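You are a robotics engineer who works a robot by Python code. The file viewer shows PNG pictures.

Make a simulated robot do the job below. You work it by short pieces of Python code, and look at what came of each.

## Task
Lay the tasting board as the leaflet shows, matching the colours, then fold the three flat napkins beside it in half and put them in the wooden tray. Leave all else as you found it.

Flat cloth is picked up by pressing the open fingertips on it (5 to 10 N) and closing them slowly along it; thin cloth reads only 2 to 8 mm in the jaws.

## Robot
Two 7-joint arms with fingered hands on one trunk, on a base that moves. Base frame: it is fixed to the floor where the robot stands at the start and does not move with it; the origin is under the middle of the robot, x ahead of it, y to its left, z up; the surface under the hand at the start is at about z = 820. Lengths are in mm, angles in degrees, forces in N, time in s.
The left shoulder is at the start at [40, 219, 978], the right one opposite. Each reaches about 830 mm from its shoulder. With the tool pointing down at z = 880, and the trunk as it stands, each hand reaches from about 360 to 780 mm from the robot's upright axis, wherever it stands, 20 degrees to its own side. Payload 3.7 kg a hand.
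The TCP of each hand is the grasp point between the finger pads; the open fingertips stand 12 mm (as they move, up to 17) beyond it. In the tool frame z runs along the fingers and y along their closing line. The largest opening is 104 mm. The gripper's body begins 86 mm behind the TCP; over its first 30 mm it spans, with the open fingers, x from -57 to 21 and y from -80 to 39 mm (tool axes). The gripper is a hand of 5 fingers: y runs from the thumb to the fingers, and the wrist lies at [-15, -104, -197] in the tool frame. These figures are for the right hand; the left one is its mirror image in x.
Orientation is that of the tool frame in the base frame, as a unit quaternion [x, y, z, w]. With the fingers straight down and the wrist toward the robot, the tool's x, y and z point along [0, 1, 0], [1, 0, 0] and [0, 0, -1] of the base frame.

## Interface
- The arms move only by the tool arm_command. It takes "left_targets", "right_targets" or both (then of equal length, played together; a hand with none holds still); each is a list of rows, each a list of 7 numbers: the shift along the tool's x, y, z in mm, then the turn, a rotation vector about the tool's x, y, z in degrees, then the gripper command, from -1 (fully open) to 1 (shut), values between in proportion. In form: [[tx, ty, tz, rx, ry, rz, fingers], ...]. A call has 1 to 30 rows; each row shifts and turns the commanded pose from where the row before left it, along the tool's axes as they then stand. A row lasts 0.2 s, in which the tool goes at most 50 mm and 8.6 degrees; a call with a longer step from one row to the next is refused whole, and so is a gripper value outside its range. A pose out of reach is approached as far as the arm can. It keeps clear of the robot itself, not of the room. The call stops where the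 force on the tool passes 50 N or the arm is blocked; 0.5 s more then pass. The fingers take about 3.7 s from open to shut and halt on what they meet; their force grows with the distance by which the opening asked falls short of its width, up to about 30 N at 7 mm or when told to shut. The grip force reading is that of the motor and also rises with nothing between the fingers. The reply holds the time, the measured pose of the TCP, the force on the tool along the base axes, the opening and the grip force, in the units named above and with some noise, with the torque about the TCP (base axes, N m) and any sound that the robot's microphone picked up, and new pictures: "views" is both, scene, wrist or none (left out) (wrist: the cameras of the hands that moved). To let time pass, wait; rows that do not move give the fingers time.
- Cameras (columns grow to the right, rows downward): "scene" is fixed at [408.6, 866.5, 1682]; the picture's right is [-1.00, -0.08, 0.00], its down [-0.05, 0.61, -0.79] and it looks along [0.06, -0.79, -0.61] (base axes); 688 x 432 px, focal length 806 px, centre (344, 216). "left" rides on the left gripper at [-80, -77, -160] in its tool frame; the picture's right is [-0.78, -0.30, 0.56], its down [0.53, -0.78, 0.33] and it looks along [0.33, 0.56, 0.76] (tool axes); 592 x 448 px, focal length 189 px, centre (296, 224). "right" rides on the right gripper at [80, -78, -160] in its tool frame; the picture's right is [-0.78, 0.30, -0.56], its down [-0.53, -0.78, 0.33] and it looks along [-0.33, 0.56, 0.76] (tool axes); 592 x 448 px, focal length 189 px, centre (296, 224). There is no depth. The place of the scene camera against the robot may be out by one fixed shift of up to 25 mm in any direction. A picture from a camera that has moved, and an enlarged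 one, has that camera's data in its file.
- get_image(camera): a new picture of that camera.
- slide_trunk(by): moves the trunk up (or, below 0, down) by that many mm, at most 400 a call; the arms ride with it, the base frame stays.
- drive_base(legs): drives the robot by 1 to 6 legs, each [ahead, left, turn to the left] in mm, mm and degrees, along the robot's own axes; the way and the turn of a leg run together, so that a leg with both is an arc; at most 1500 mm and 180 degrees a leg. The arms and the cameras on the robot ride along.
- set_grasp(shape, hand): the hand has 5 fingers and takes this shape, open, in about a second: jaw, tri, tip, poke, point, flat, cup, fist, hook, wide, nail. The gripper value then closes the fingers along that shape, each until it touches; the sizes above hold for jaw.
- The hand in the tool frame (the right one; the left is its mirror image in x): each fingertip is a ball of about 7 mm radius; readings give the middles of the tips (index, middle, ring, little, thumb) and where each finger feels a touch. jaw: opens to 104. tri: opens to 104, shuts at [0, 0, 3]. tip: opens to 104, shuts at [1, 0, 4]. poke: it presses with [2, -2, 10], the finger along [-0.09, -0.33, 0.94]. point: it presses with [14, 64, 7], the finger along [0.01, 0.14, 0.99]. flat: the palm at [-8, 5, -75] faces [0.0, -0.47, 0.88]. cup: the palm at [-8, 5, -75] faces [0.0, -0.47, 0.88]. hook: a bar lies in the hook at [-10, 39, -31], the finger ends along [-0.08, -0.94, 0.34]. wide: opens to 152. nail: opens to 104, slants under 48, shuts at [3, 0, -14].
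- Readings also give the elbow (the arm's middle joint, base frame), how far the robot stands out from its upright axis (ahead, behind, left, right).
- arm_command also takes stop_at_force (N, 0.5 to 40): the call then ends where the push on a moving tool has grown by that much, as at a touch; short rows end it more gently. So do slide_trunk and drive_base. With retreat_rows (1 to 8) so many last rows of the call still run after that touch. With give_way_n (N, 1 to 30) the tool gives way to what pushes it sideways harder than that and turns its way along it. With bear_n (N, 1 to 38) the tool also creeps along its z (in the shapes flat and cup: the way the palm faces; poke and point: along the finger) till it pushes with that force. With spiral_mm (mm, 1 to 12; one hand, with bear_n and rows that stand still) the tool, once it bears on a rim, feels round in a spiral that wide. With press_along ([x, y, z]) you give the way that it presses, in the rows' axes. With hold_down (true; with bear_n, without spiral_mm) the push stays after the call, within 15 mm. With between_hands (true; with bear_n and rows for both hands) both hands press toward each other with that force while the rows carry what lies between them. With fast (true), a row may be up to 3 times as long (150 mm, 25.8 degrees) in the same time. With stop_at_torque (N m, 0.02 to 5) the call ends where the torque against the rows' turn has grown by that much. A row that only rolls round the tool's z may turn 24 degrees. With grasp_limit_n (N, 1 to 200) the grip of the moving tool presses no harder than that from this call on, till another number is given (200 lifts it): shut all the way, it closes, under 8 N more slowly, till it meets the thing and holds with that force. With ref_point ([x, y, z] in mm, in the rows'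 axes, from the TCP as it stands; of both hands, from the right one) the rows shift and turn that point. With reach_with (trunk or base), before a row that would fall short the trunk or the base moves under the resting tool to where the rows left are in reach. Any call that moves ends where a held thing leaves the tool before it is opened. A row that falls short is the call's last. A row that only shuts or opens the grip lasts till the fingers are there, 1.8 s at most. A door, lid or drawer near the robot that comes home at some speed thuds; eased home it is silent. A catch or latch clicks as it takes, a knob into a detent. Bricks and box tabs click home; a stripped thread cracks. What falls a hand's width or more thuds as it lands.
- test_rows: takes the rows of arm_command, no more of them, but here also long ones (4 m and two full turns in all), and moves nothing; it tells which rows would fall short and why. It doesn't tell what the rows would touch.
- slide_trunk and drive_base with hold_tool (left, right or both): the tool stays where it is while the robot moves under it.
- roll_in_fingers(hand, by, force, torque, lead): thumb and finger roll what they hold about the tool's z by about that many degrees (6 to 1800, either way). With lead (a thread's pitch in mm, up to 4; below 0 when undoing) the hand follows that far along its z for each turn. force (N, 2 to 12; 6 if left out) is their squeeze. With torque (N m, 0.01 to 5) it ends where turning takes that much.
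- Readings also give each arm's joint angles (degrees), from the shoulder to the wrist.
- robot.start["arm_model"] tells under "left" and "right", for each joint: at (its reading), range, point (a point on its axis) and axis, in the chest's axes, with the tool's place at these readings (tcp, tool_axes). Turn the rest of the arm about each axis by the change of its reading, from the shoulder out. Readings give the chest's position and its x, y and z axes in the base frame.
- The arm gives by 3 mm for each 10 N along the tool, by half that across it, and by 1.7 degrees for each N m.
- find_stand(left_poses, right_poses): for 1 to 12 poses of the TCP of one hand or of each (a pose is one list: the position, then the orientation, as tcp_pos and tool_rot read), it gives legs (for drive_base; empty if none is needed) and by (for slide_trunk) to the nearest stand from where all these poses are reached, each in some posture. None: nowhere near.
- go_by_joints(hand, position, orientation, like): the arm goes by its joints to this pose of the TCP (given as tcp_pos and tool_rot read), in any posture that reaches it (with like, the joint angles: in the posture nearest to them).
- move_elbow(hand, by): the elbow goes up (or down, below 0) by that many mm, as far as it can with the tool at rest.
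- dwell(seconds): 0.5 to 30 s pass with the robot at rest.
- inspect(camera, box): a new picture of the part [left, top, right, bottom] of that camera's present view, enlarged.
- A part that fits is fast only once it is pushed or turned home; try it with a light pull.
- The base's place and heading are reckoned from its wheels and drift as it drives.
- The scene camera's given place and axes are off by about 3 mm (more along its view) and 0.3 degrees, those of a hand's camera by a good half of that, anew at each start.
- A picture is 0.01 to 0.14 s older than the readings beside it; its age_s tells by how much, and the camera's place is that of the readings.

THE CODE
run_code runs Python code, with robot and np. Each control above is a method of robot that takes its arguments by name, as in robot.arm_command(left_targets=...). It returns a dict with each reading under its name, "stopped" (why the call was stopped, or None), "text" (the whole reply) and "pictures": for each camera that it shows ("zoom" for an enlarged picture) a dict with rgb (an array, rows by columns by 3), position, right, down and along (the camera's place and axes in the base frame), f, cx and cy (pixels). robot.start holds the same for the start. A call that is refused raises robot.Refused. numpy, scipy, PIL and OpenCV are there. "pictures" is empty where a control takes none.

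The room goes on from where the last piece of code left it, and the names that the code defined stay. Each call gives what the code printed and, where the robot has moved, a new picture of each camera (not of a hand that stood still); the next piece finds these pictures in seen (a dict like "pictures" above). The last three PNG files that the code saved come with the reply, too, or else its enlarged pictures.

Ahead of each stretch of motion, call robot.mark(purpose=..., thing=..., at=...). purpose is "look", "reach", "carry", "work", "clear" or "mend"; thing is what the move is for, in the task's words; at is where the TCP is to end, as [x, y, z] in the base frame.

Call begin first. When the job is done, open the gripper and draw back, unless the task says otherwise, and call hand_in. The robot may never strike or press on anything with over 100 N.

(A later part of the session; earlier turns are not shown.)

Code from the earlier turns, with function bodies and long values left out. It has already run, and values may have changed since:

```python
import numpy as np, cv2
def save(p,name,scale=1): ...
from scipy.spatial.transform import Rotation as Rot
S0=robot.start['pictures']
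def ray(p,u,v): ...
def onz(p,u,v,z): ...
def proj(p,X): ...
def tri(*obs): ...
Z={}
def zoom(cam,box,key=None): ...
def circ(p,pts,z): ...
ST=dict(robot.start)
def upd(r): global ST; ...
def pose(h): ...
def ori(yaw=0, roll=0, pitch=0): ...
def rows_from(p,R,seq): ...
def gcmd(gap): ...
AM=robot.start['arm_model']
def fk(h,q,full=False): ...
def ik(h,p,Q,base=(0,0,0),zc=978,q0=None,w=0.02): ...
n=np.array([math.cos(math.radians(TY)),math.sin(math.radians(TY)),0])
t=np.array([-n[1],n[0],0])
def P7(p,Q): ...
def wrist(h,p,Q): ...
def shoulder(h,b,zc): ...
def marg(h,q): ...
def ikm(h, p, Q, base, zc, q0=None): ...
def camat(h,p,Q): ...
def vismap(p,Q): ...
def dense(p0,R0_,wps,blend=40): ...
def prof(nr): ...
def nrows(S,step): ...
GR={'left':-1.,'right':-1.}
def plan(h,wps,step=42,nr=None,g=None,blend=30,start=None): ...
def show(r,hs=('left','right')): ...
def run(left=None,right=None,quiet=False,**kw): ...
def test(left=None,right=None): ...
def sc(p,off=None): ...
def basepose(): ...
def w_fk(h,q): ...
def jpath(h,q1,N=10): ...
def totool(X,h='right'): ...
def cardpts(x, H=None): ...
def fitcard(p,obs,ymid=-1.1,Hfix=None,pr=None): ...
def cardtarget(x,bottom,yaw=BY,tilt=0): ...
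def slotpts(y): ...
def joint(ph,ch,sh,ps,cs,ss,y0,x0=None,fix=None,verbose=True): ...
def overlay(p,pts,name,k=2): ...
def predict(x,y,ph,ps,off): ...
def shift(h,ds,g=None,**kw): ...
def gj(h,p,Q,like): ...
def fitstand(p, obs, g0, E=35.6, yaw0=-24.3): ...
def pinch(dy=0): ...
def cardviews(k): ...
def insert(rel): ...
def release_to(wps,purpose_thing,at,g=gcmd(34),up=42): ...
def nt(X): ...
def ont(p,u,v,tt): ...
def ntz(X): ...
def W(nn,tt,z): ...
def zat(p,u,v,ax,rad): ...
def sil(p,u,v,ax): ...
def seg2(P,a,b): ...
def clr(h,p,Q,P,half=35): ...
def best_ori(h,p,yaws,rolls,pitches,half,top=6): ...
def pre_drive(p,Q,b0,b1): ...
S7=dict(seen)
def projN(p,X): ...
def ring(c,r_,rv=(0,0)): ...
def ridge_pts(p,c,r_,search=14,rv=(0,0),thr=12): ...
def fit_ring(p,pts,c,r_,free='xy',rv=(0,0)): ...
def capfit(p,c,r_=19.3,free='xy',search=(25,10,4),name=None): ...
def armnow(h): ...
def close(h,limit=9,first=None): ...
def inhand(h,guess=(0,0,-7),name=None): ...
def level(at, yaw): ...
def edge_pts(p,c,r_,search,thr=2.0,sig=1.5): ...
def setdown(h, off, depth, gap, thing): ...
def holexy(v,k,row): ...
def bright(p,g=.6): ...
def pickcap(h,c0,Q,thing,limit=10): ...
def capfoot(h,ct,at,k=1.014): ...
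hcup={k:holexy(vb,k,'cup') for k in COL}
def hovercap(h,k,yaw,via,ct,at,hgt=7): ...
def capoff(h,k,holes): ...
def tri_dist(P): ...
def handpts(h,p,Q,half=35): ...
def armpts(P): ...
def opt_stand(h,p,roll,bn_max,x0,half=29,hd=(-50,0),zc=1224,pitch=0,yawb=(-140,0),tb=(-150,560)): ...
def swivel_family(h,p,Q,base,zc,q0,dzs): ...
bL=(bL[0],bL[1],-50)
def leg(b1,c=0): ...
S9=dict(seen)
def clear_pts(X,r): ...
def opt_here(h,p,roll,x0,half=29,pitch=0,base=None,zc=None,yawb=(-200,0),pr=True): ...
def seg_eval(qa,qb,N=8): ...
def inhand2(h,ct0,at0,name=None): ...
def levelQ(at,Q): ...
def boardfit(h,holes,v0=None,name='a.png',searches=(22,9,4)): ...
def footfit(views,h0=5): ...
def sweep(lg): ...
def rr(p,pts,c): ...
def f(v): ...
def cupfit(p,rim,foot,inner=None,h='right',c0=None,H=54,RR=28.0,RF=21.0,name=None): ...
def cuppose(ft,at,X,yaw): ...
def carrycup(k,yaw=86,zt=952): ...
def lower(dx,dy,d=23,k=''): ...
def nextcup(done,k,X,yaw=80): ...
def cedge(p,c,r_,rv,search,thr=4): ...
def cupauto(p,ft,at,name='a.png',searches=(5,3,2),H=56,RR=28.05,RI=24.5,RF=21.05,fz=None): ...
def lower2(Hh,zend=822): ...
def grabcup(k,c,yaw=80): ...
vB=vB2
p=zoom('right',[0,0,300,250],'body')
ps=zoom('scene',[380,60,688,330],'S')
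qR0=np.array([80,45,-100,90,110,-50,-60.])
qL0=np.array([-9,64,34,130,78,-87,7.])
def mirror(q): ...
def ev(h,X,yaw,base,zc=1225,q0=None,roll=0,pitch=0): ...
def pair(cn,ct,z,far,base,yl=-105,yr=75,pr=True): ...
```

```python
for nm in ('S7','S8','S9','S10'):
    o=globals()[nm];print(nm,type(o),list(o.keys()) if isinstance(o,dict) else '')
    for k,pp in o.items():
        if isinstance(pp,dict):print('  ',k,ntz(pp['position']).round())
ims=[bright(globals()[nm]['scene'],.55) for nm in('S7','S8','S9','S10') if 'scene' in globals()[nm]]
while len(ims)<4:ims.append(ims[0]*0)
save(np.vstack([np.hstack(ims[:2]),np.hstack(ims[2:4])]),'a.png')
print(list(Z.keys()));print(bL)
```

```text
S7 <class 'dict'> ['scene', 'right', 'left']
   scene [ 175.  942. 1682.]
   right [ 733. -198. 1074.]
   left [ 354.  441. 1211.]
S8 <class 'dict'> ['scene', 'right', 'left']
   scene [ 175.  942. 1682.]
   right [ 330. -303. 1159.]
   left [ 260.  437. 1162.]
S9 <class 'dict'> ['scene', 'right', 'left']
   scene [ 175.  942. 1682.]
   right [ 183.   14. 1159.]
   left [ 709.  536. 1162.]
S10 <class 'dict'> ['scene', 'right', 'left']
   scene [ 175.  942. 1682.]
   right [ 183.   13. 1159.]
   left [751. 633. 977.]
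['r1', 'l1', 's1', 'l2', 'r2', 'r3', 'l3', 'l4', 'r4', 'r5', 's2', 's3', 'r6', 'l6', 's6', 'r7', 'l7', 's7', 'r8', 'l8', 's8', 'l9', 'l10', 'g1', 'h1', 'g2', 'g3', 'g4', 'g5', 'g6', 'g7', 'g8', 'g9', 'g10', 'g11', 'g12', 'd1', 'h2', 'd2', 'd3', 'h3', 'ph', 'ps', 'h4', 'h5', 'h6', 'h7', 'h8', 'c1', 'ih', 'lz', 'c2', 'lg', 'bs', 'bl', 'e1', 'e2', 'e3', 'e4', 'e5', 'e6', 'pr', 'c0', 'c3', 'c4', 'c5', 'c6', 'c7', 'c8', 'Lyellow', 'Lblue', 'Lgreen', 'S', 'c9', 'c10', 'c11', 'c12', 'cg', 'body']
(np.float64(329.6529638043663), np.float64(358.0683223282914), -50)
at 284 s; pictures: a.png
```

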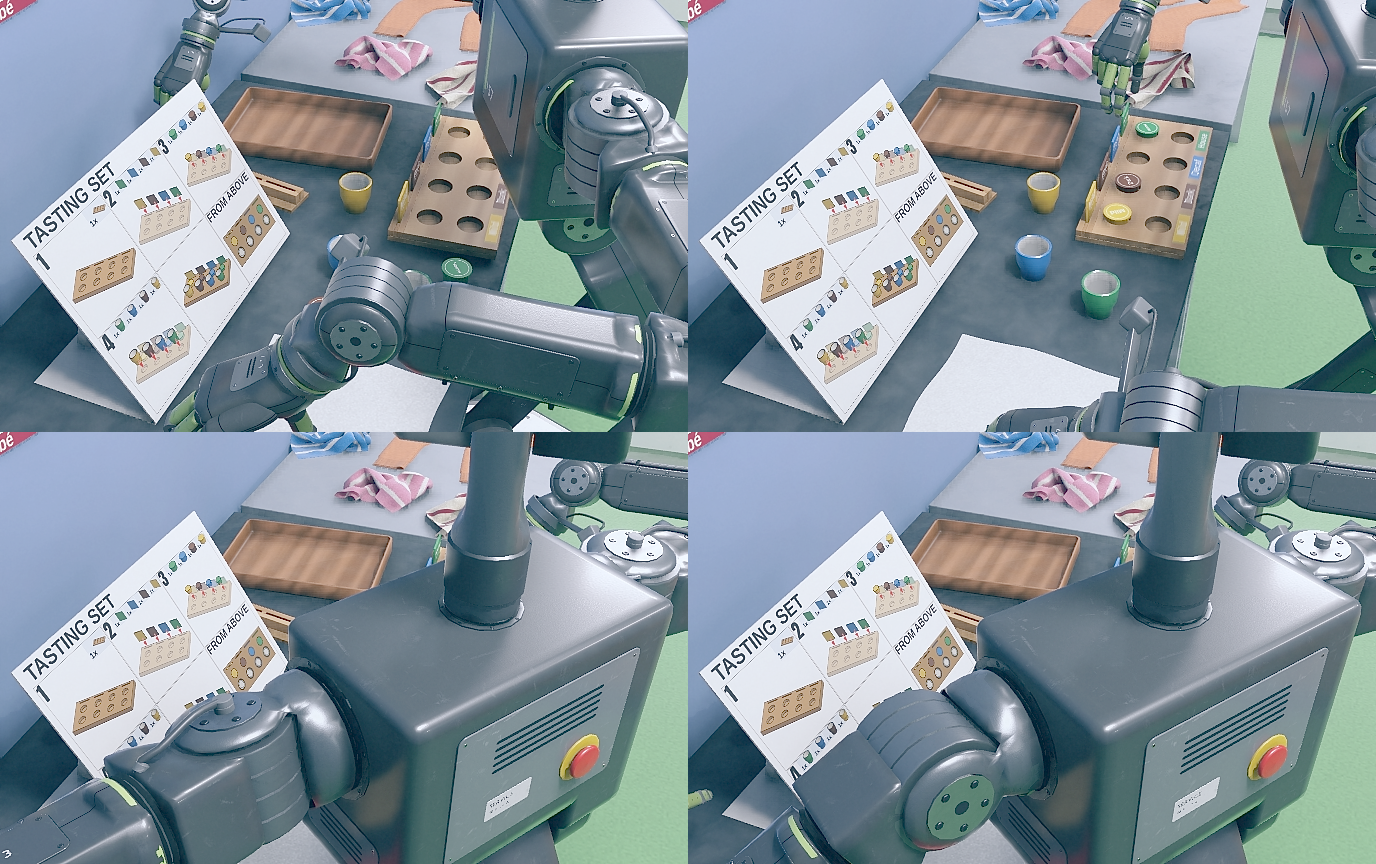

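```python
b,zc=basepose();Rb=Rot.from_euler('z',b[2],degrees=True);o0=np.array([b[0],b[1],0])
def torobot(p):
    q=dict(p);q['position']=Rb.inv().apply(p['position']-o0)
    for k in('right','down','along'):q[k]=Rb.inv().apply(p[k])
    return q
def mir(p):
    q=dict(p)
    for k in('position','right','down','along'):q[k]=np.array(p[k])*[1,-1,1]
    return q
pb=torobot(Z['body'])
print('knee bottom ends',tri((pb,345/2,163/2),(mir(pb),535/2,114/2)))
print('gas spring feet',tri((pb,690/2,780/2),(mir(pb),835/2,595/2)))
print('upper link front corners',tri((pb,322/2,85/2),(mir(pb),590/2,22/2)))
# waist disc in the scene picture at the stand (190.6,-101.4,21.1)
ps=sc(S0['scene']);Rb2=Rot.from_euler('z',21.1,degrees=True);o2=np.array([190.6,-101.4,0])
o,d=ray(ps,598,212);o=Rb2.inv().apply(o-o2);d=Rb2.inv().apply(d)
for y in (70,90,110):s=(y-o[1])/d[1];print('waist',(o+s*d).round(),'mm/px',round(s/806,2))
o,d=ray(ps,517,222);o=Rb2.inv().apply(o-o2);d=Rb2.inv().apply(d)
for y in (120,140):s=(y-o[1])/d[1];print('chest front low corner',(o+s*d).round())
save(bright(S7['scene'],.5)[150:432,440:688],'a.png',4)
save(bright(S9['right'],.5),'b.png',2)
```

```text
knee bottom ends (array([-184.2,  -78.5,  609.2]), [1.2856175316957585, 1.2856175316955492])
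gas spring feet (array([ 135.3, -169.3,  231.7]), [1.9812476230585732, 1.9812476230585259])
upper link front corners (array([-158.8, -104.8,  677. ]), [1.338939420128228, 1.3389394201282878])
waist [-48.  70. 988.] mm/px 1.49
waist [ -32.   90. 1006.] mm/px 1.45
waist [ -17.  110. 1024.] mm/px 1.41
chest front low corner [ 111.  120. 1043.]
chest front low corner [ 123.  140. 1061.]
at 284 s; pictures: a.png, b.png
```

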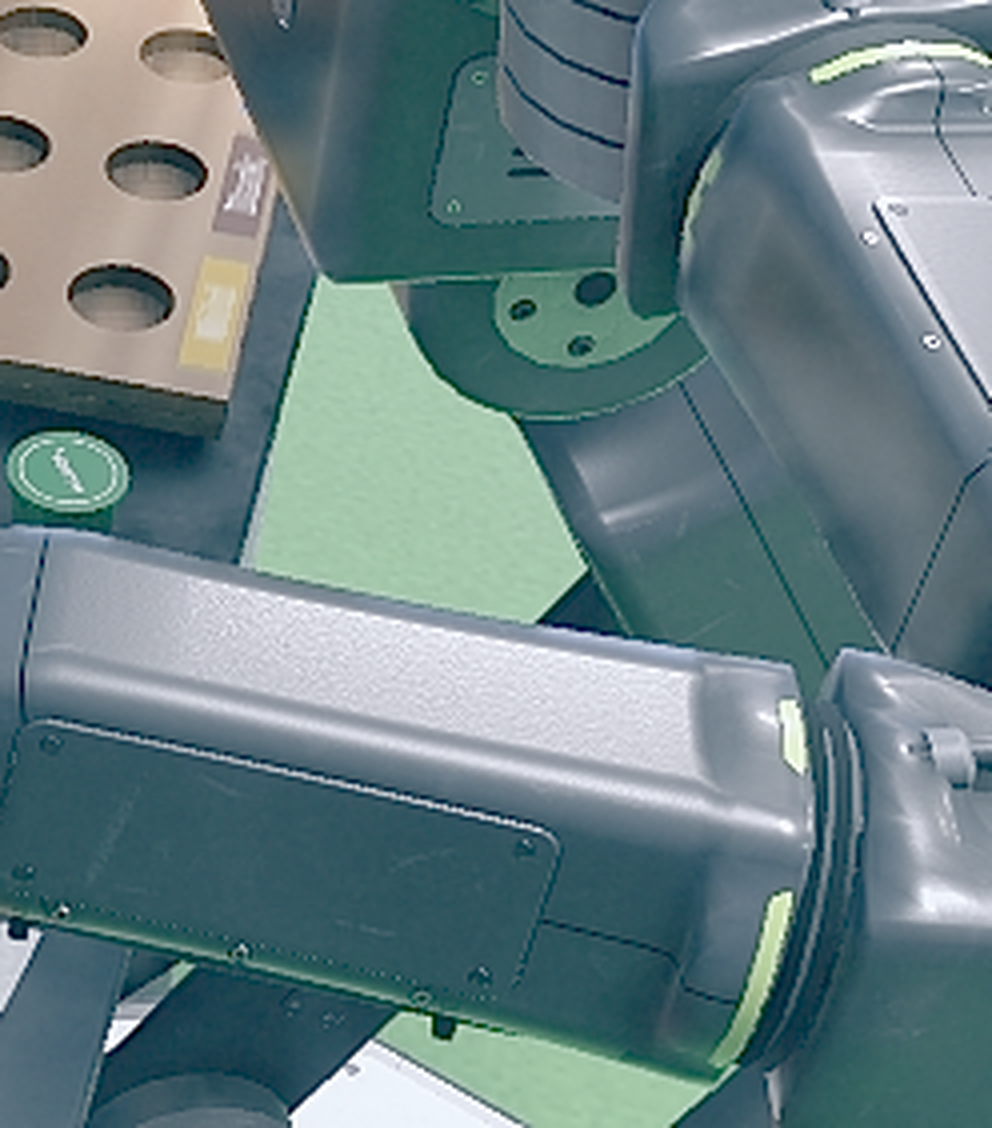

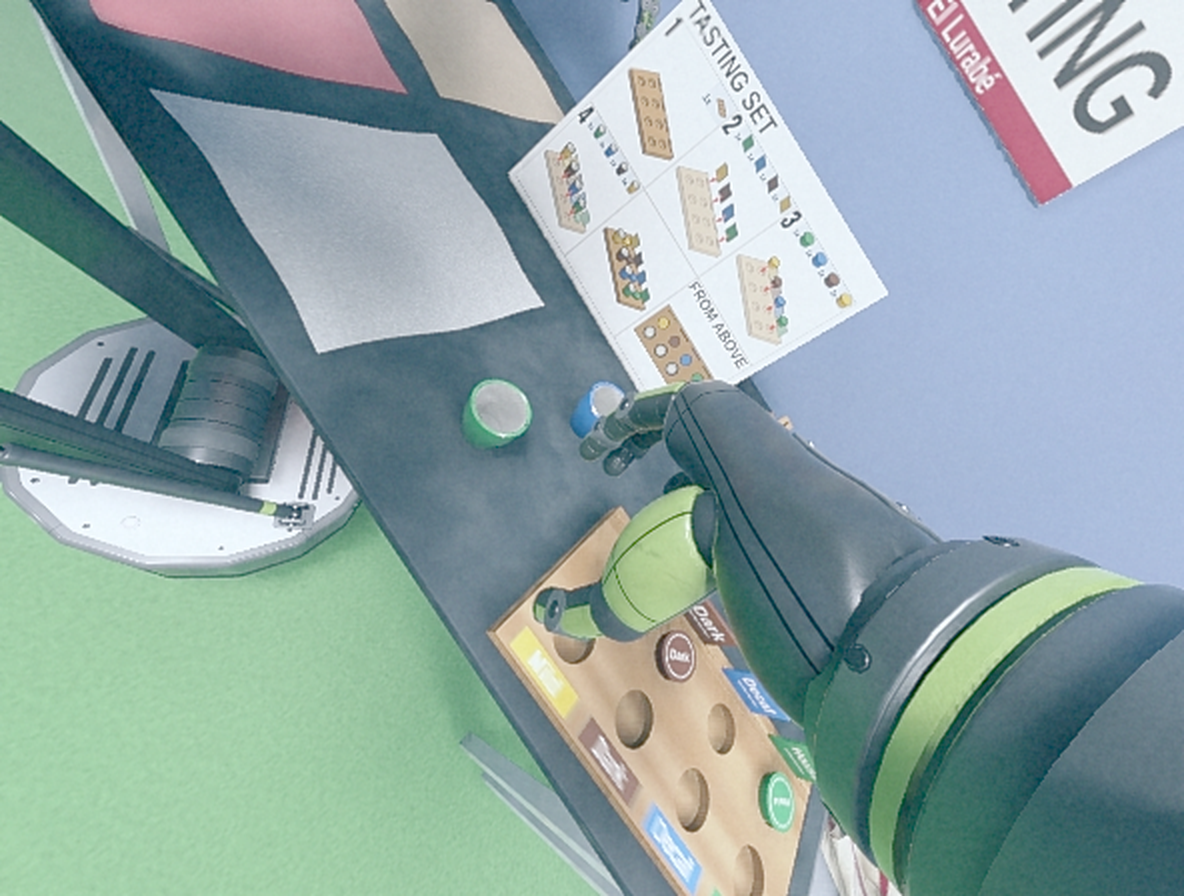

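```python
def pair(cn,ct,z,far,base,yl=-105,yr=75,rf=0,rn=0,pl=0,pr_=0,hw=103,pr=True,zc=1225,qL=None,qR=None):
    s=1 if far=='left' else -1
    L=ev('left',W(cn+s*hw,ct,z),yl,base,zc,qL,roll=rf if far=='left' else rn,pitch=pl);R=ev('right',W(cn-s*hw,ct,z),yr,base,zc,qR,roll=-rf if far=='right' else -rn,pitch=pr_)
    A=[np.r_[handpts(h,o['X'],o['Q'],20)[0],armpts(o['P'])[0]] for h,o in(('left',L),('right',R))];Rr=[np.r_[handpts(h,o['X'],o['Q'],20)[1],armpts(o['P'])[1]] for h,o in(('left',L),('right',R))]
    d=np.min(np.linalg.norm(A[0][:,None]-A[1][None],axis=2)-Rr[0][:,None]-Rr[1][None])
    if pr:print(far,base,(cn,ct,z),' | '.join(f"{h} e{o['e']:.0f} m{o['m']:.0f} lf{o['leaf']:.0f} w{o['wall']:.0f} q{o['q'].round().astype(int)}" for h,o in(('L',L),('R',R))),'aa',round(d))
    return L,R,d
for far,bases in (('left',[(220,-80,-45),(220,-80,-52),(220,-60,-45)]),('right',[(220,-80,-15),(220,-80,-25)])):
    for base in bases:
        for ct,z in ((-410,1000),(-410,945),(-345,880),(-282,830)):
            pair(702,ct,z,far,base,rf=12)
        print()
```

```text
left (220, -80, -45) (702, -410, 1000) L e0 m32 lf79 w84 q[ 80   9 -73  48  78 -57 -28] | R e0 m29 lf354 w268 q[ 81  29 -80  70 117 -86 -80] aa 67
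left (220, -80, -45) (702, -410, 945) L e0 m30 lf69 w84 q[ 75   7 -73  45  76 -52 -31] | R e0 m32 lf347 w268 q[ 75  28 -79  68 113 -83 -83] aa 67
left (220, -80, -45) (702, -345, 880) L e0 m35 lf31 w84 q[ 54  12 -44  59  52 -61 -38] | R e0 m39 lf277 w268 q[ 66  23 -77  72 104 -76 -79] aa 67
left (220, -80, -45) (702, -282, 830) L e0 m49 lf-16 w84 q[ 52  26 -60  67  64 -49 -35] | R e0 m39 lf211 w268 q[ 59  16 -77  71  97 -71 -75] aa 67

left (220, -80, -52) (702, -410, 1000) L e0 m44 lf47 w84 q[ 77  21 -69  61  72 -59 -21] | R e0 m27 lf354 w268 q[ 83  17 -81  60 118 -88 -84] aa 67
left (220, -80, -52) (702, -410, 945) L e0 m42 lf33 w84 q[ 68  19 -62  59  65 -57 -25] | R e0 m29 lf347 w268 q[ 77  16 -81  57 113 -86 -88] aa 67
left (220, -80, -52) (702, -345, 880) L e0 m46 lf12 w84 q[ 49  23 -42  69  52 -61 -32] | R e0 m35 lf277 w268 q[ 68  12 -80  62 105 -78 -83] aa 67
left (220, -80, -52) (702, -282, 830) L e0 m58 lf-26 w84 q[ 45  35 -51  76  60 -51 -31] | R e0 m29 lf211 w268 q[ 61   6 -80  62  99 -73 -80] aa 67

left (220, -60, -45) (702, -410, 1000) L e0 m26 lf94 w84 q[ 82   3 -74  40  81 -55 -32] | R e0 m28 lf354 w268 q[ 82  29 -81  67 118 -87 -83] aa 67
left (220, -60, -45) (702, -410, 945) L e0 m25 lf86 w84 q[ 77   2 -74  36  80 -50 -35] | R e0 m30 lf347 w268 q[ 76  28 -79  65 114 -85 -87] aa 67
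left (220, -60, -45) (702, -345, 880) L e0 m32 lf34 w84 q[ 57   9 -47  54  54 -58 -37] | R e0 m37 lf277 w268 q[ 66  24 -77  69 105 -78 -82] aa 67
left (220, -60, -45) (702, -282, 830) L e0 m45 lf-15 w84 q[ 53  22 -58  63  63 -50 -36] | R e0 m41 lf211 w268 q[ 59  18 -77  70  98 -72 -78] aa 67

right (220, -80, -15) (702, -410, 1000) L e15 m0 lf180 w271 q[ 85 -23 -90  57  92 -51 -12] | R e0 m33 lf341 w84 q[ 75  46 -64  53 109 -82 -91] aa 55
right (220, -80, -15) (702, -410, 945) L e16 m0 lf164 w272 q[ 76 -23 -90  56  85 -50 -14] | R e0 m35 lf344 w84 q[ 68  44 -59  50 106 -80 -95] aa 58
right (220, -80, -15) (702, -345, 880) L e0 m9 lf127 w267 q[ 65 -14 -87  63  74 -51 -16] | R e0 m43 lf287 w84 q[ 59  38 -57  54 100 -72 -91] aa 65
right (220, -80, -15) (702, -282, 830) L e0 m20 lf91 w266 q[ 57  -3 -85  73  68 -51 -19] | R e0 m49 lf237 w84 q[ 54  30 -53  53  92 -66 -89] aa 65

right (220, -80, -25) (702, -410, 1000) L e0 m10 lf144 w266 q[ 83 -13 -87  64  85 -55  -4] | R e0 m29 lf341 w84 q[  81   24  -66   31  106  -86 -100] aa 35
right (220, -80, -25) (702, -410, 945) L e0 m9 lf131 w266 q[ 76 -14 -87  61  79 -52  -6] | R e0 m24 lf344 w84 q[  76   21  -61   26  101  -84 -105] aa 41
right (220, -80, -25) (702, -345, 880) L e0 m21 lf100 w266 q[ 64  -2 -84  75  67 -53  -6] | R e0 m31 lf287 w84 q[  67   18  -57   33   96  -76 -101] aa 65
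right (220, -80, -25) (702, -282, 830) L e0 m31 lf76 w266 q[ 54   8 -79  83  60 -53 -11] | R e0 m29 lf237 w84 q[  62   11  -57   31   92  -69 -100] aa 65
at 284 s; pictures: none, as the robot has not moved
```

```python
def fam(h,X,Q,base,ezs=(1250,1200,1150,1100),zc=1225):
    b=W(base[0],base[1],0);bb=(b[0],b[1],base[2]);q0=qR0 if h=='right' else np.array([60,10,-70,80,70,-55,-15.])
    for (qq,e,P),ez in zip(swivel_family(h,X,Q,bb,zc,q0,ezs),ezs):
        print('  ',h,base,qq.round().astype(int),'e',round(e),'m',round(marg(h,qq)),'elb',ntz(P[3]).round(),clr(h,X,Q,P,20))
for base in [(225,430,10),(225,430,25),(150,440,20),(100,500,10)]:
    for yr,ro in ((75,-12),(55,-12)):
        fam('right',W(830,655,825),ori(yr,ro),base,(1230,1170))
    fam('left',W(627,655,825),ori(-95),base,(1150,))
    print()
```

```text
right (225, 430, 10) [  85    6 -139   44  164  -21  -72] e 0 m 0 elb [ 645.  364. 1184.] hand leaf 145 strut 230 wall 59 | arm leaf 33 strut 115 wall 78
   right (225, 430, 10) [  82    8 -128   44  144  -23  -61] e 0 m 19 elb [ 647.  352. 1170.] hand leaf 145 strut 230 wall 59 | arm leaf 24 strut 103 wall 78
   right (225, 430, 10) [  90    2 -147   54  114   -9    2] e 0 m 0 elb [ 640.  381. 1209.] hand leaf 158 strut 238 wall 54 | arm leaf 59 strut 141 wall 112
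   right (225, 430, 10) [  82   10 -122   54   84  -22    9] e 0 m 25 elb [ 650.  343. 1170.] hand leaf 158 strut 238 wall 54 | arm leaf 35 strut 105 wall 112
   left (225, 430, 10) [  77   24 -108   74  124  -47  -75] e 0 m 39 elb [ 383.  869. 1150.] hand leaf 215 strut 301 wall 248 | arm leaf 323 strut 407 wall 257

   right (225, 430, 25) [  93   28 -144   68  164   -7  -70] e 0 m 0 elb [ 702.  367. 1226.] hand leaf 145 strut 230 wall 59 | arm leaf 29 strut 128 wall 78
   right (225, 430, 25) [  79   37 -113   68   97  -21  -25] e 0 m 34 elb [ 706.  317. 1170.] hand leaf 145 strut 230 wall 59 | arm leaf -8 strut 78 wall 78
   right (225, 430, 25) [  94   27 -143   75   48  -15   62] e 0 m 4 elb [ 701.  372. 1230.] hand leaf 158 strut 238 wall 54 | arm leaf 44 strut 137 wall 112
   right (225, 430, 25) [  79   36 -113   75   54  -28   33] e 0 m 34 elb [ 705.  322. 1170.] hand leaf 158 strut 238 wall 54 | arm leaf 7 strut 81 wall 112
   left (225, 430, 25) [  78    0 -114   52  137  -55  -88] e 0 m 23 elb [ 364.  807. 1150.] hand leaf 215 strut 301 wall 248 | arm leaf 323 strut 407 wall 257

   right (150, 440, 20) [  79   17 -131   30  164  -32  -80] e 0 m 0 elb [ 598.  390. 1156.] hand leaf 145 strut 230 wall 59 | arm leaf 49 strut 128 wall 78
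   right (150, 440, 20) [  79   17 -130   30  164  -33  -80] e 0 m 0 elb [ 597.  390. 1155.] hand leaf 145 strut 230 wall 59 | arm leaf 49 strut 128 wall 78
   right (150, 440, 20) [  87   15 -147   45  154  -13  -41] e 0 m 0 elb [ 601.  399. 1194.] hand leaf 158 strut 238 wall 54 | arm leaf 73 strut 151 wall 112
   right (150, 440, 20) [  81   21 -126   45  115  -19  -20] e 0 m 21 elb [ 606.  373. 1170.] hand leaf 158 strut 238 wall 54 | arm leaf 60 strut 131 wall 112
   left (150, 440, 20) [  66  -21  -10    6   38  -78 -102] e 2 m 2 elb [ 352.  705. 1125.] hand leaf 215 strut 301 wall 248 | arm leaf 323 strut 407 wall 259

   right (100, 500, 10) [ 68   4 -33   7  71 -50 -87] e 37 m 5 elb [ 505.  434. 1124.] hand leaf 145 strut 230 wall 59 | arm leaf 78 strut 159 wall 119
   right (100, 500, 10) [ 69   5 -53   7  90 -48 -87] e 37 m 5 elb [ 505.  433. 1123.] hand leaf 145 strut 230 wall 59 | arm leaf 78 strut 159 wall 119
   right (100, 500, 10) [ 68   1 -25   7  51 -40 -63] e 17 m 5 elb [ 500.  445. 1123.] hand leaf 158 strut 238 wall 54 | arm leaf 98 strut 178 wall 130
   right (100, 500, 10) [ 69   3 -57   7  81 -39 -61] e 17 m 5 elb [ 499.  445. 1121.] hand leaf 158 strut 238 wall 54 | arm leaf 98 strut 178 wall 130
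   left (100, 500, 10) [ 66 -18 -17   6  47 -73 -95] e 4 m 4 elb [ 344.  739. 1123.] hand leaf 215 strut 301 wall 248 | arm leaf 324 strut 408 wall 262
at 284 s; pictures: none, as the robot has not moved
```

```python
qLh=np.array([60,10,-70,80,70,-55,-15.])
for base in [(-80,300,-15),(-80,400,-20),(-40,400,-20),(-110,350,-20)]:
    for (ct,z) in ((330,825),(330,1030),(base[1]-300,1030)):
        pair(415,ct,z,'right',base,qL=qLh)
    print()
p_,R_=pose('right')
robot.mark(purpose='clear',thing='green cup',at=[float(x) for x in p_+[0,0,100]])
r=shift('right',[[0,0,0]],g=gcmd(69))
p_,R_=pose('right')
seq=plan('right',[(p_+[0,0,60],R_),(W(420,-340,985),ori(72))],step=36,blend=20)
r=test(right=seq);assert 'every row' in r['text']
r=run(right=seq)
```

```text
right (-80, 300, -15) (415, 330, 825) L e0 m45 lf258 w554 q[ 46  33 -70  99  75 -58 -37] | R e12 m6 lf67 w358 q[ 69 -10 -69   8 102 -64 -86] aa 95
right (-80, 300, -15) (415, 330, 1030) L e0 m32 lf345 w553 q[ 78  38 -74 112  96 -66 -20] | R e0 m25 lf166 w349 q[ 84   2 -71  37 103 -77 -60] aa 95
right (-80, 300, -15) (415, 0, 1030) L e0 m2 lf335 w554 q[ 88 -21 -87  57  95 -56 -14] | R e0 m19 lf156 w349 q[ 87  30 -74  26 113 -96 -92] aa 28

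right (-80, 400, -20) (415, 330, 825) L e0 m47 lf258 w553 q[ 48  24 -72  95  66 -57 -24] | R e14 m6 lf67 w358 q[ 69  -6 -67   8 102 -70 -94] aa 95
right (-80, 400, -20) (415, 330, 1030) L e0 m36 lf345 w553 q[ 80  28 -77 108  88 -64  -7] | R e0 m29 lf166 w349 q[ 85   6 -70  34 106 -82 -69] aa 95
right (-80, 400, -20) (415, 100, 1030) L e0 m9 lf338 w554 q[ 88 -14 -86  64  91 -56  -9] | R e8 m7 lf159 w358 q[ 89  16 -71   9 108 -98 -99] aa 9

right (-40, 400, -20) (415, 330, 825) L e0 m41 lf258 w553 q[ 44  25 -74 103  60 -58 -17] | R e0 m30 lf67 w349 q[ 62   7 -66  37  94 -68 -78] aa 95
right (-40, 400, -20) (415, 330, 1030) L e0 m28 lf345 w553 q[ 80  29 -79 116  84 -63   1] | R e0 m37 lf166 w349 q[ 82  16 -72  57 106 -78 -57] aa 95
right (-40, 400, -20) (415, 100, 1030) L e0 m10 lf338 w553 q[ 88 -13 -87  73  86 -56   1] | R e0 m24 lf159 w349 q[ 85  33 -76  43 116 -91 -84] aa 53

right (-110, 350, -20) (415, 330, 825) L e0 m51 lf258 w554 q[ 48  30 -69  93  74 -57 -34] | R e42 m6 lf67 w358 q[ 70 -10 -75   8 108 -64 -91] aa 95
right (-110, 350, -20) (415, 330, 1030) L e0 m38 lf345 w553 q[ 78  35 -75 106  93 -65 -17] | R e15 m6 lf166 w358 q[ 89 -10 -73   8 109 -82 -79] aa 88
right (-110, 350, -20) (415, 50, 1030) L e0 m7 lf337 w554 q[ 88 -16 -86  55  95 -57 -17] | R e31 m6 lf157 w358 q[  89   15  -77    8  113  -95 -100] aa 15

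t 285.8 stopped None
right [ 227.1 -480.5  872.5] ypr [80.2  1.7  0.5] F [-0.1, 0.2, 0.7] gap 69.9 gf 0.1 q [76.3, 85.1, -104.9, 95.2, 127.3, -62.7, -98.6] elb [-28.1, -570.0, 1211.1]
base [-17.8, -27.2, -10.2] chest [-15.1, -30.2, 1226.4]
left_mean force: [-0.61, -0.15, -0.51]|right_mean force: [-0.3, 0.2, 0.62]|right joints allow a turn about the tool's z of: [50.0, -120.0]
TEST every row is in reach
right fingertips at the last pose, as now bent (base frame): [[324.0, -394.0, 980.0], [341.0, -399.0, 980.0], [341.0, -449.0, 1042.0], [352.0, -454.0, 1047.0], [306.0, -476.0, 981.0]]
t 288.2 stopped None
right [ 319.1 -436.2  983.9] ypr [71.9  0.6  0.1] F [-0.2, 0.0, 0.1] gap 69.6 gf 0.1 q [85.1, 78.3, -92.5, 98.1, 123.1, -68.3, -71.3] elb [12.0, -569.0, 1219.0]
base [-17.8, -27.2, -10.2] chest [-14.6, -30.0, 1226.4]
right joints allow a turn about the tool's z of: [200.0, -130.0]
at 288 s; pictures: scene, right
```

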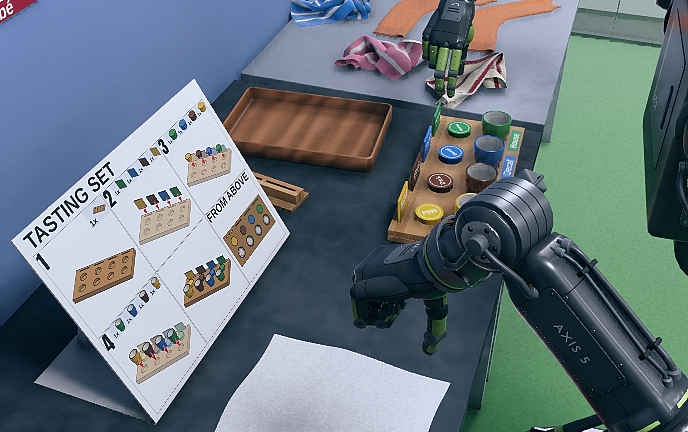

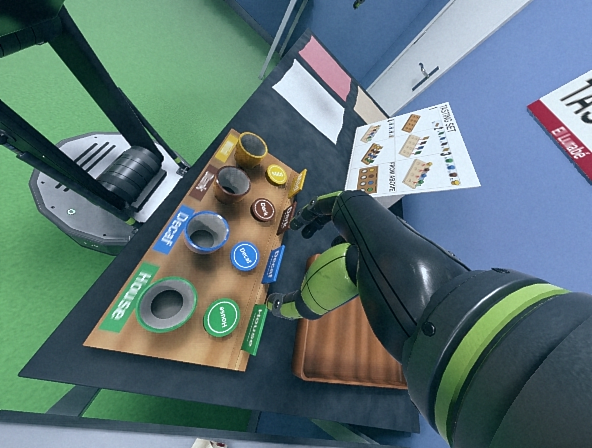

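```python
ims=[]
for k in hcup:
    c0=holexy(vB,k,'cup')+[0,0,44]
    U=projN(camat('right',*pose('right')),ring(c0,38));lo=U.min(0);hi=U.max(0);pp=zoom('right',[*lo,*hi])
    c=c0;rv=(0,0)
    for se in (12,6,3):
        B=cedge(pp,c,24.5,rv,se);c,_,rv,e=fit_ring(pp,B,c,24.5,'xyzt',rv)
    print(k,(c-holexy(vB,k,'cup')).round(1),np.round(rv,1),round(e,2),len(B))
    im=bright(pp,.7).copy()
    for u in projN(pp,ring(c,24.5,rv))[::3]:cv2.circle(im,(int(u[0]),int(u[1])),2,(255,0,0),-1)
    ims.append(im)
save(np.vstack([np.hstack(ims[:2]),np.hstack(ims[2:])]),'a.png')
pp=zoom('right',[70,110,330,380]);save(bright(pp,.8),'b.png',2)
pp=zoom('right',[340,100,490,205]);save(pp,'c.png',2)
```

```text
yellow [-1.  -8.5 50.4] [1.8 1.9] 0.1 67
dark [ 0.5 -1.7 43.9] [-0.5 -0.2] 0.03 90
blue [ 0.7 -0.8 44.5] [-0.5 -0.2] 0.02 90
green [ 0.3  0.2 45.4] [-0.3  1.2] 0.02 90
at 288 s; pictures: a.png, b.png, c.png
```

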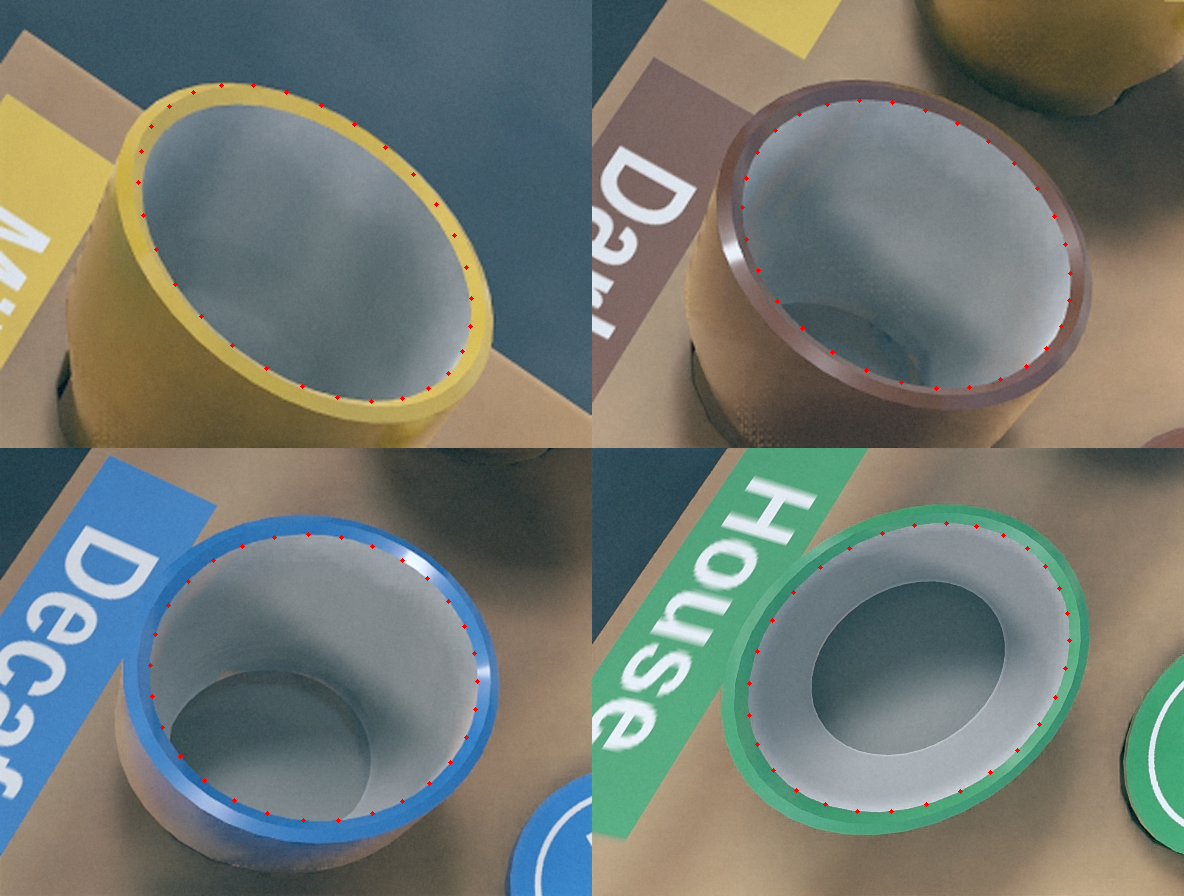

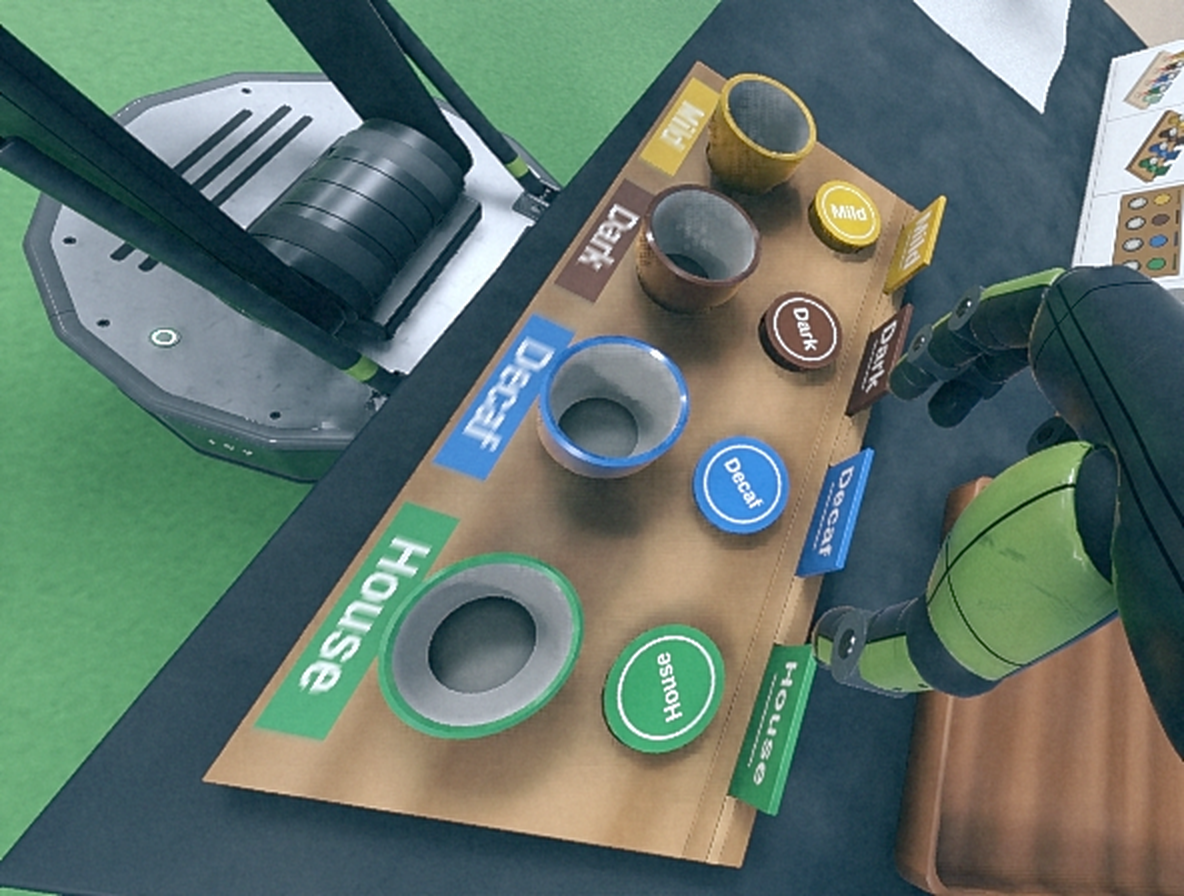

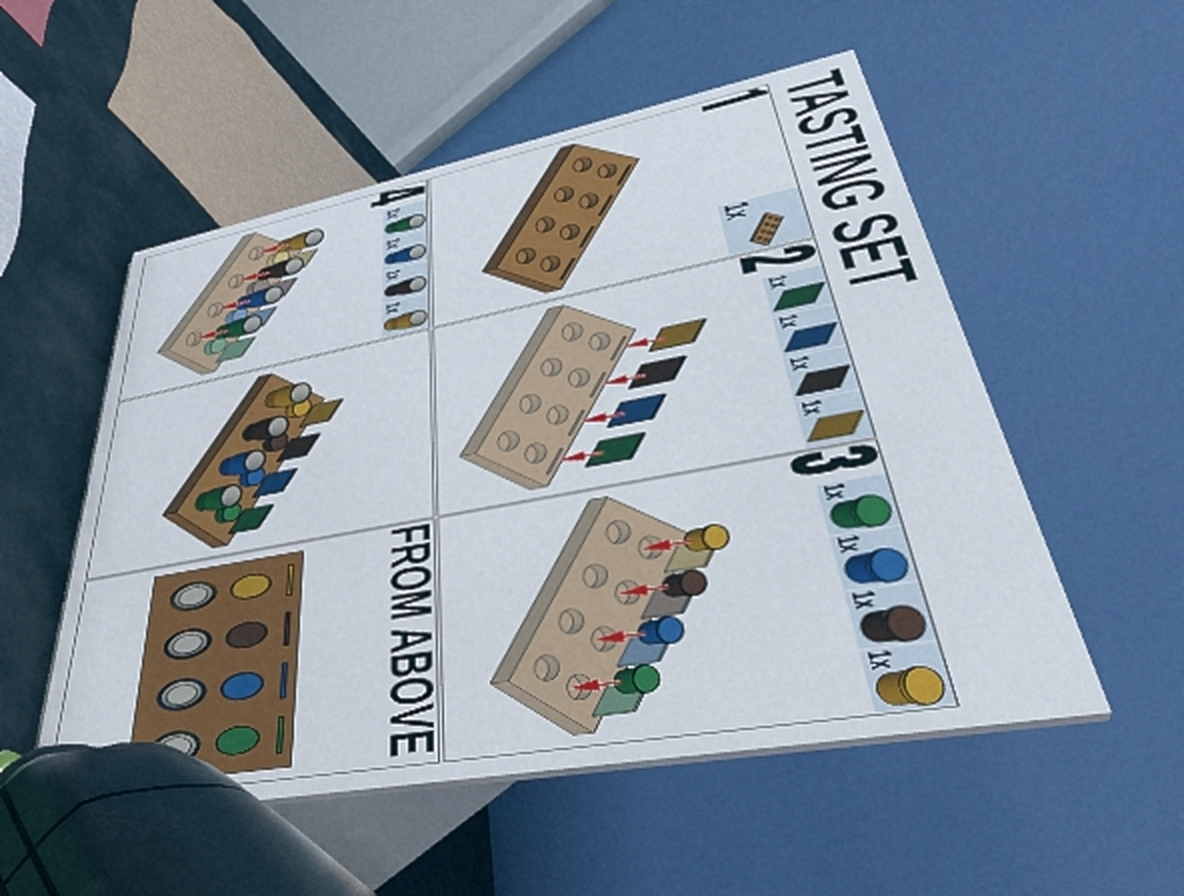

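```python
k='yellow';c0=holexy(vB,k,'cup')+[0,-2,44]
U=projN(camat('right',*pose('right')),ring(c0,38));pp=zoom('right',[*U.min(0),*U.max(0)]);c=c0;rv=(0,0)
for se in (6,4,3):
    B=cedge(pp,c,24.5,rv,se);c,_,rv,e=fit_ring(pp,B,c,24.5,'xyzt',rv)
print(k,(c-holexy(vB,k,'cup')).round(1),np.round(rv,1),round(e,2),len(B))
def stand(nn,tt,hd):
    b=W(nn,tt,0);return (b[0],b[1],hd)
lg=leg(stand(-15,390,-20));print(lg);sweep(lg)
robot.mark(purpose='reach',thing='white napkin',at=[float(x) for x in W(415,330,822)])
for h in('right','left'):
    r=upd(robot.set_grasp(shape='jaw',hand=h));GR[h]=-1.
r=upd(robot.drive_base(legs=[lg]));show(r);print(nt(np.array(ST['robot x, y, heading'][:2]+[0])))
```

```text
yellow [ -2.1 -12.4  53.1] [-1.7  1.6] 0.1 71
[-7.631935537453368, 421.296976597361, -9.8]
[-10. -31.] -10 [array([ 319.,  356., 1061.]), array([ -12.,  479., 1100.]), array([ 419., -341.,  984.]), array([ 156., -547., 1219.])]
[-17.  53.] -12 [array([ 325.,  429., 1061.]), array([  -1.,  563., 1100.]), array([ 402., -271.,  984.]), array([ 132., -469., 1219.])]
[-21. 137.] -14 [array([ 334.,  501., 1061.]), array([  12.,  646., 1100.]), array([ 387., -201.,  984.]), array([ 110., -389., 1219.])]
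[-22. 222.] -16 [array([ 346.,  573., 1061.]), array([  29.,  729., 1100.]), array([ 374., -131.,  984.]), array([  91., -309., 1219.])]
[-20. 306.] -18 [array([ 359.,  644., 1061.]), array([  48.,  811., 1100.]), array([364., -60., 984.]), array([  74., -228., 1219.])]
[-15. 390.] -20 [array([ 375.,  715., 1061.]), array([  70.,  893., 1100.]), array([356.,  11., 984.]), array([  61., -147., 1219.])]
t 293.3 stopped None
left [ 543.4  606.1 1060.8] ypr [-39.2   0.1  -0. ] F [-0.5, -0.1, -0.3] gap 101.2 gf 0.0 q [-9.4, 64.6, 33.9, 130.1, 78.2, -86.7, 7.4] elb [292.1, 853.0, 1100.0]
right [348.8 -70.5 984.1] ypr [62.5  0.6  0.1] F [-0.1, -0.2, 0.3] gap 102.9 gf 0.1 q [85.1, 78.3, -92.5, 98.2, 123.1, -68.3, -71.2] elb [24.0, -152.0, 1218.9]
base [84.0, 386.7, -20.1] chest [86.7, 385.0, 1226.4]
[-17. 395.]
at 293 s; pictures: scene, right, left, 510_zoom.png
```

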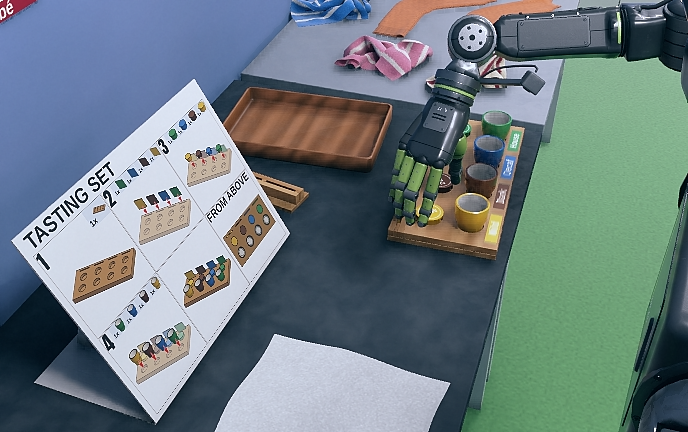

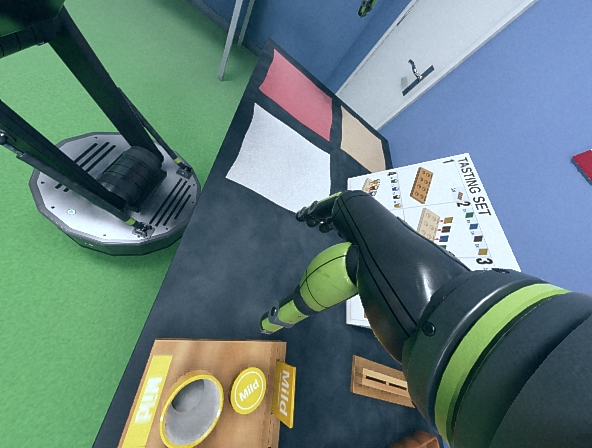

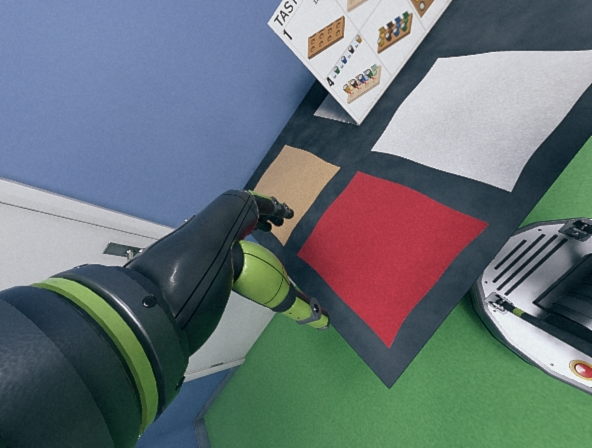

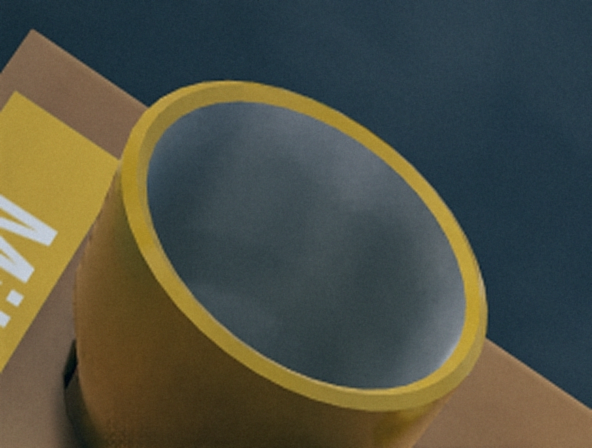

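```python
ps=zoom('scene',[420,100,540,245],'S');save(ps,'a.png',2)
def topnt(p,z,n0,n1,t0,t1,s=1.5,grid=50,name=None,g=1):
    H=int((n1-n0)*s);Wd=int((t1-t0)*s)
    ns=n1-(np.arange(H)+.5)/s;ts=t1-(np.arange(Wd)+.5)/s
    N_,T_=np.meshgrid(ns,ts,indexing='ij');X=N_[...,None]*n+T_[...,None]*t+np.array([0,0,z]);D=X-p['position']
    a=D@p['along'];ok=a>1;a=np.where(ok,a,1)
    U=p['cx']+p['f']*(D@p['right'])/a;V=p['cy']+p['f']*(D@p['down'])/a;U[~ok]=-10
    im=np.ascontiguousarray(cv2.remap(bright(p,g),(U-.5).astype(np.float32),(V-.5).astype(np.float32),cv2.INTER_CUBIC))
    if grid:
        ov=im.copy()
        for x in np.arange(np.ceil(n0/grid)*grid,n1,grid):r_=int((n1-x)*s);cv2.line(ov,(0,r_),(Wd,r_),(255,255,0),1)
        for y in np.arange(np.ceil(t0/grid)*grid,t1,grid):c_=int((t1-y)*s);cv2.line(ov,(c_,0),(c_,H),(255,255,0),1)
        im=cv2.addWeighted(ov,.3,im,.7,0)
        for x in np.arange(np.ceil(n0/grid)*grid,n1,grid):cv2.putText(im,str(int(x)),(2,int((n1-x)*s)-2),0,.4,(255,255,0),1)
        for y in np.arange(np.ceil(t0/grid)*grid,t1,grid):cv2.putText(im,str(int(y)),(int((t1-y)*s)+2,10),0,.4,(255,255,0),1)
    if name:save(im,name)
    return im
pr=zoom('right',[205,85,365,235],'wr');pl=zoom('left',[360,30,592,210],'wl')
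save(np.hstack([topnt(pl,816,250,600,160,510,1.9),topnt(pr,816,250,600,160,510,1.9)]),'b.png')
```

```text
at 293 s; pictures: a.png, b.png
```

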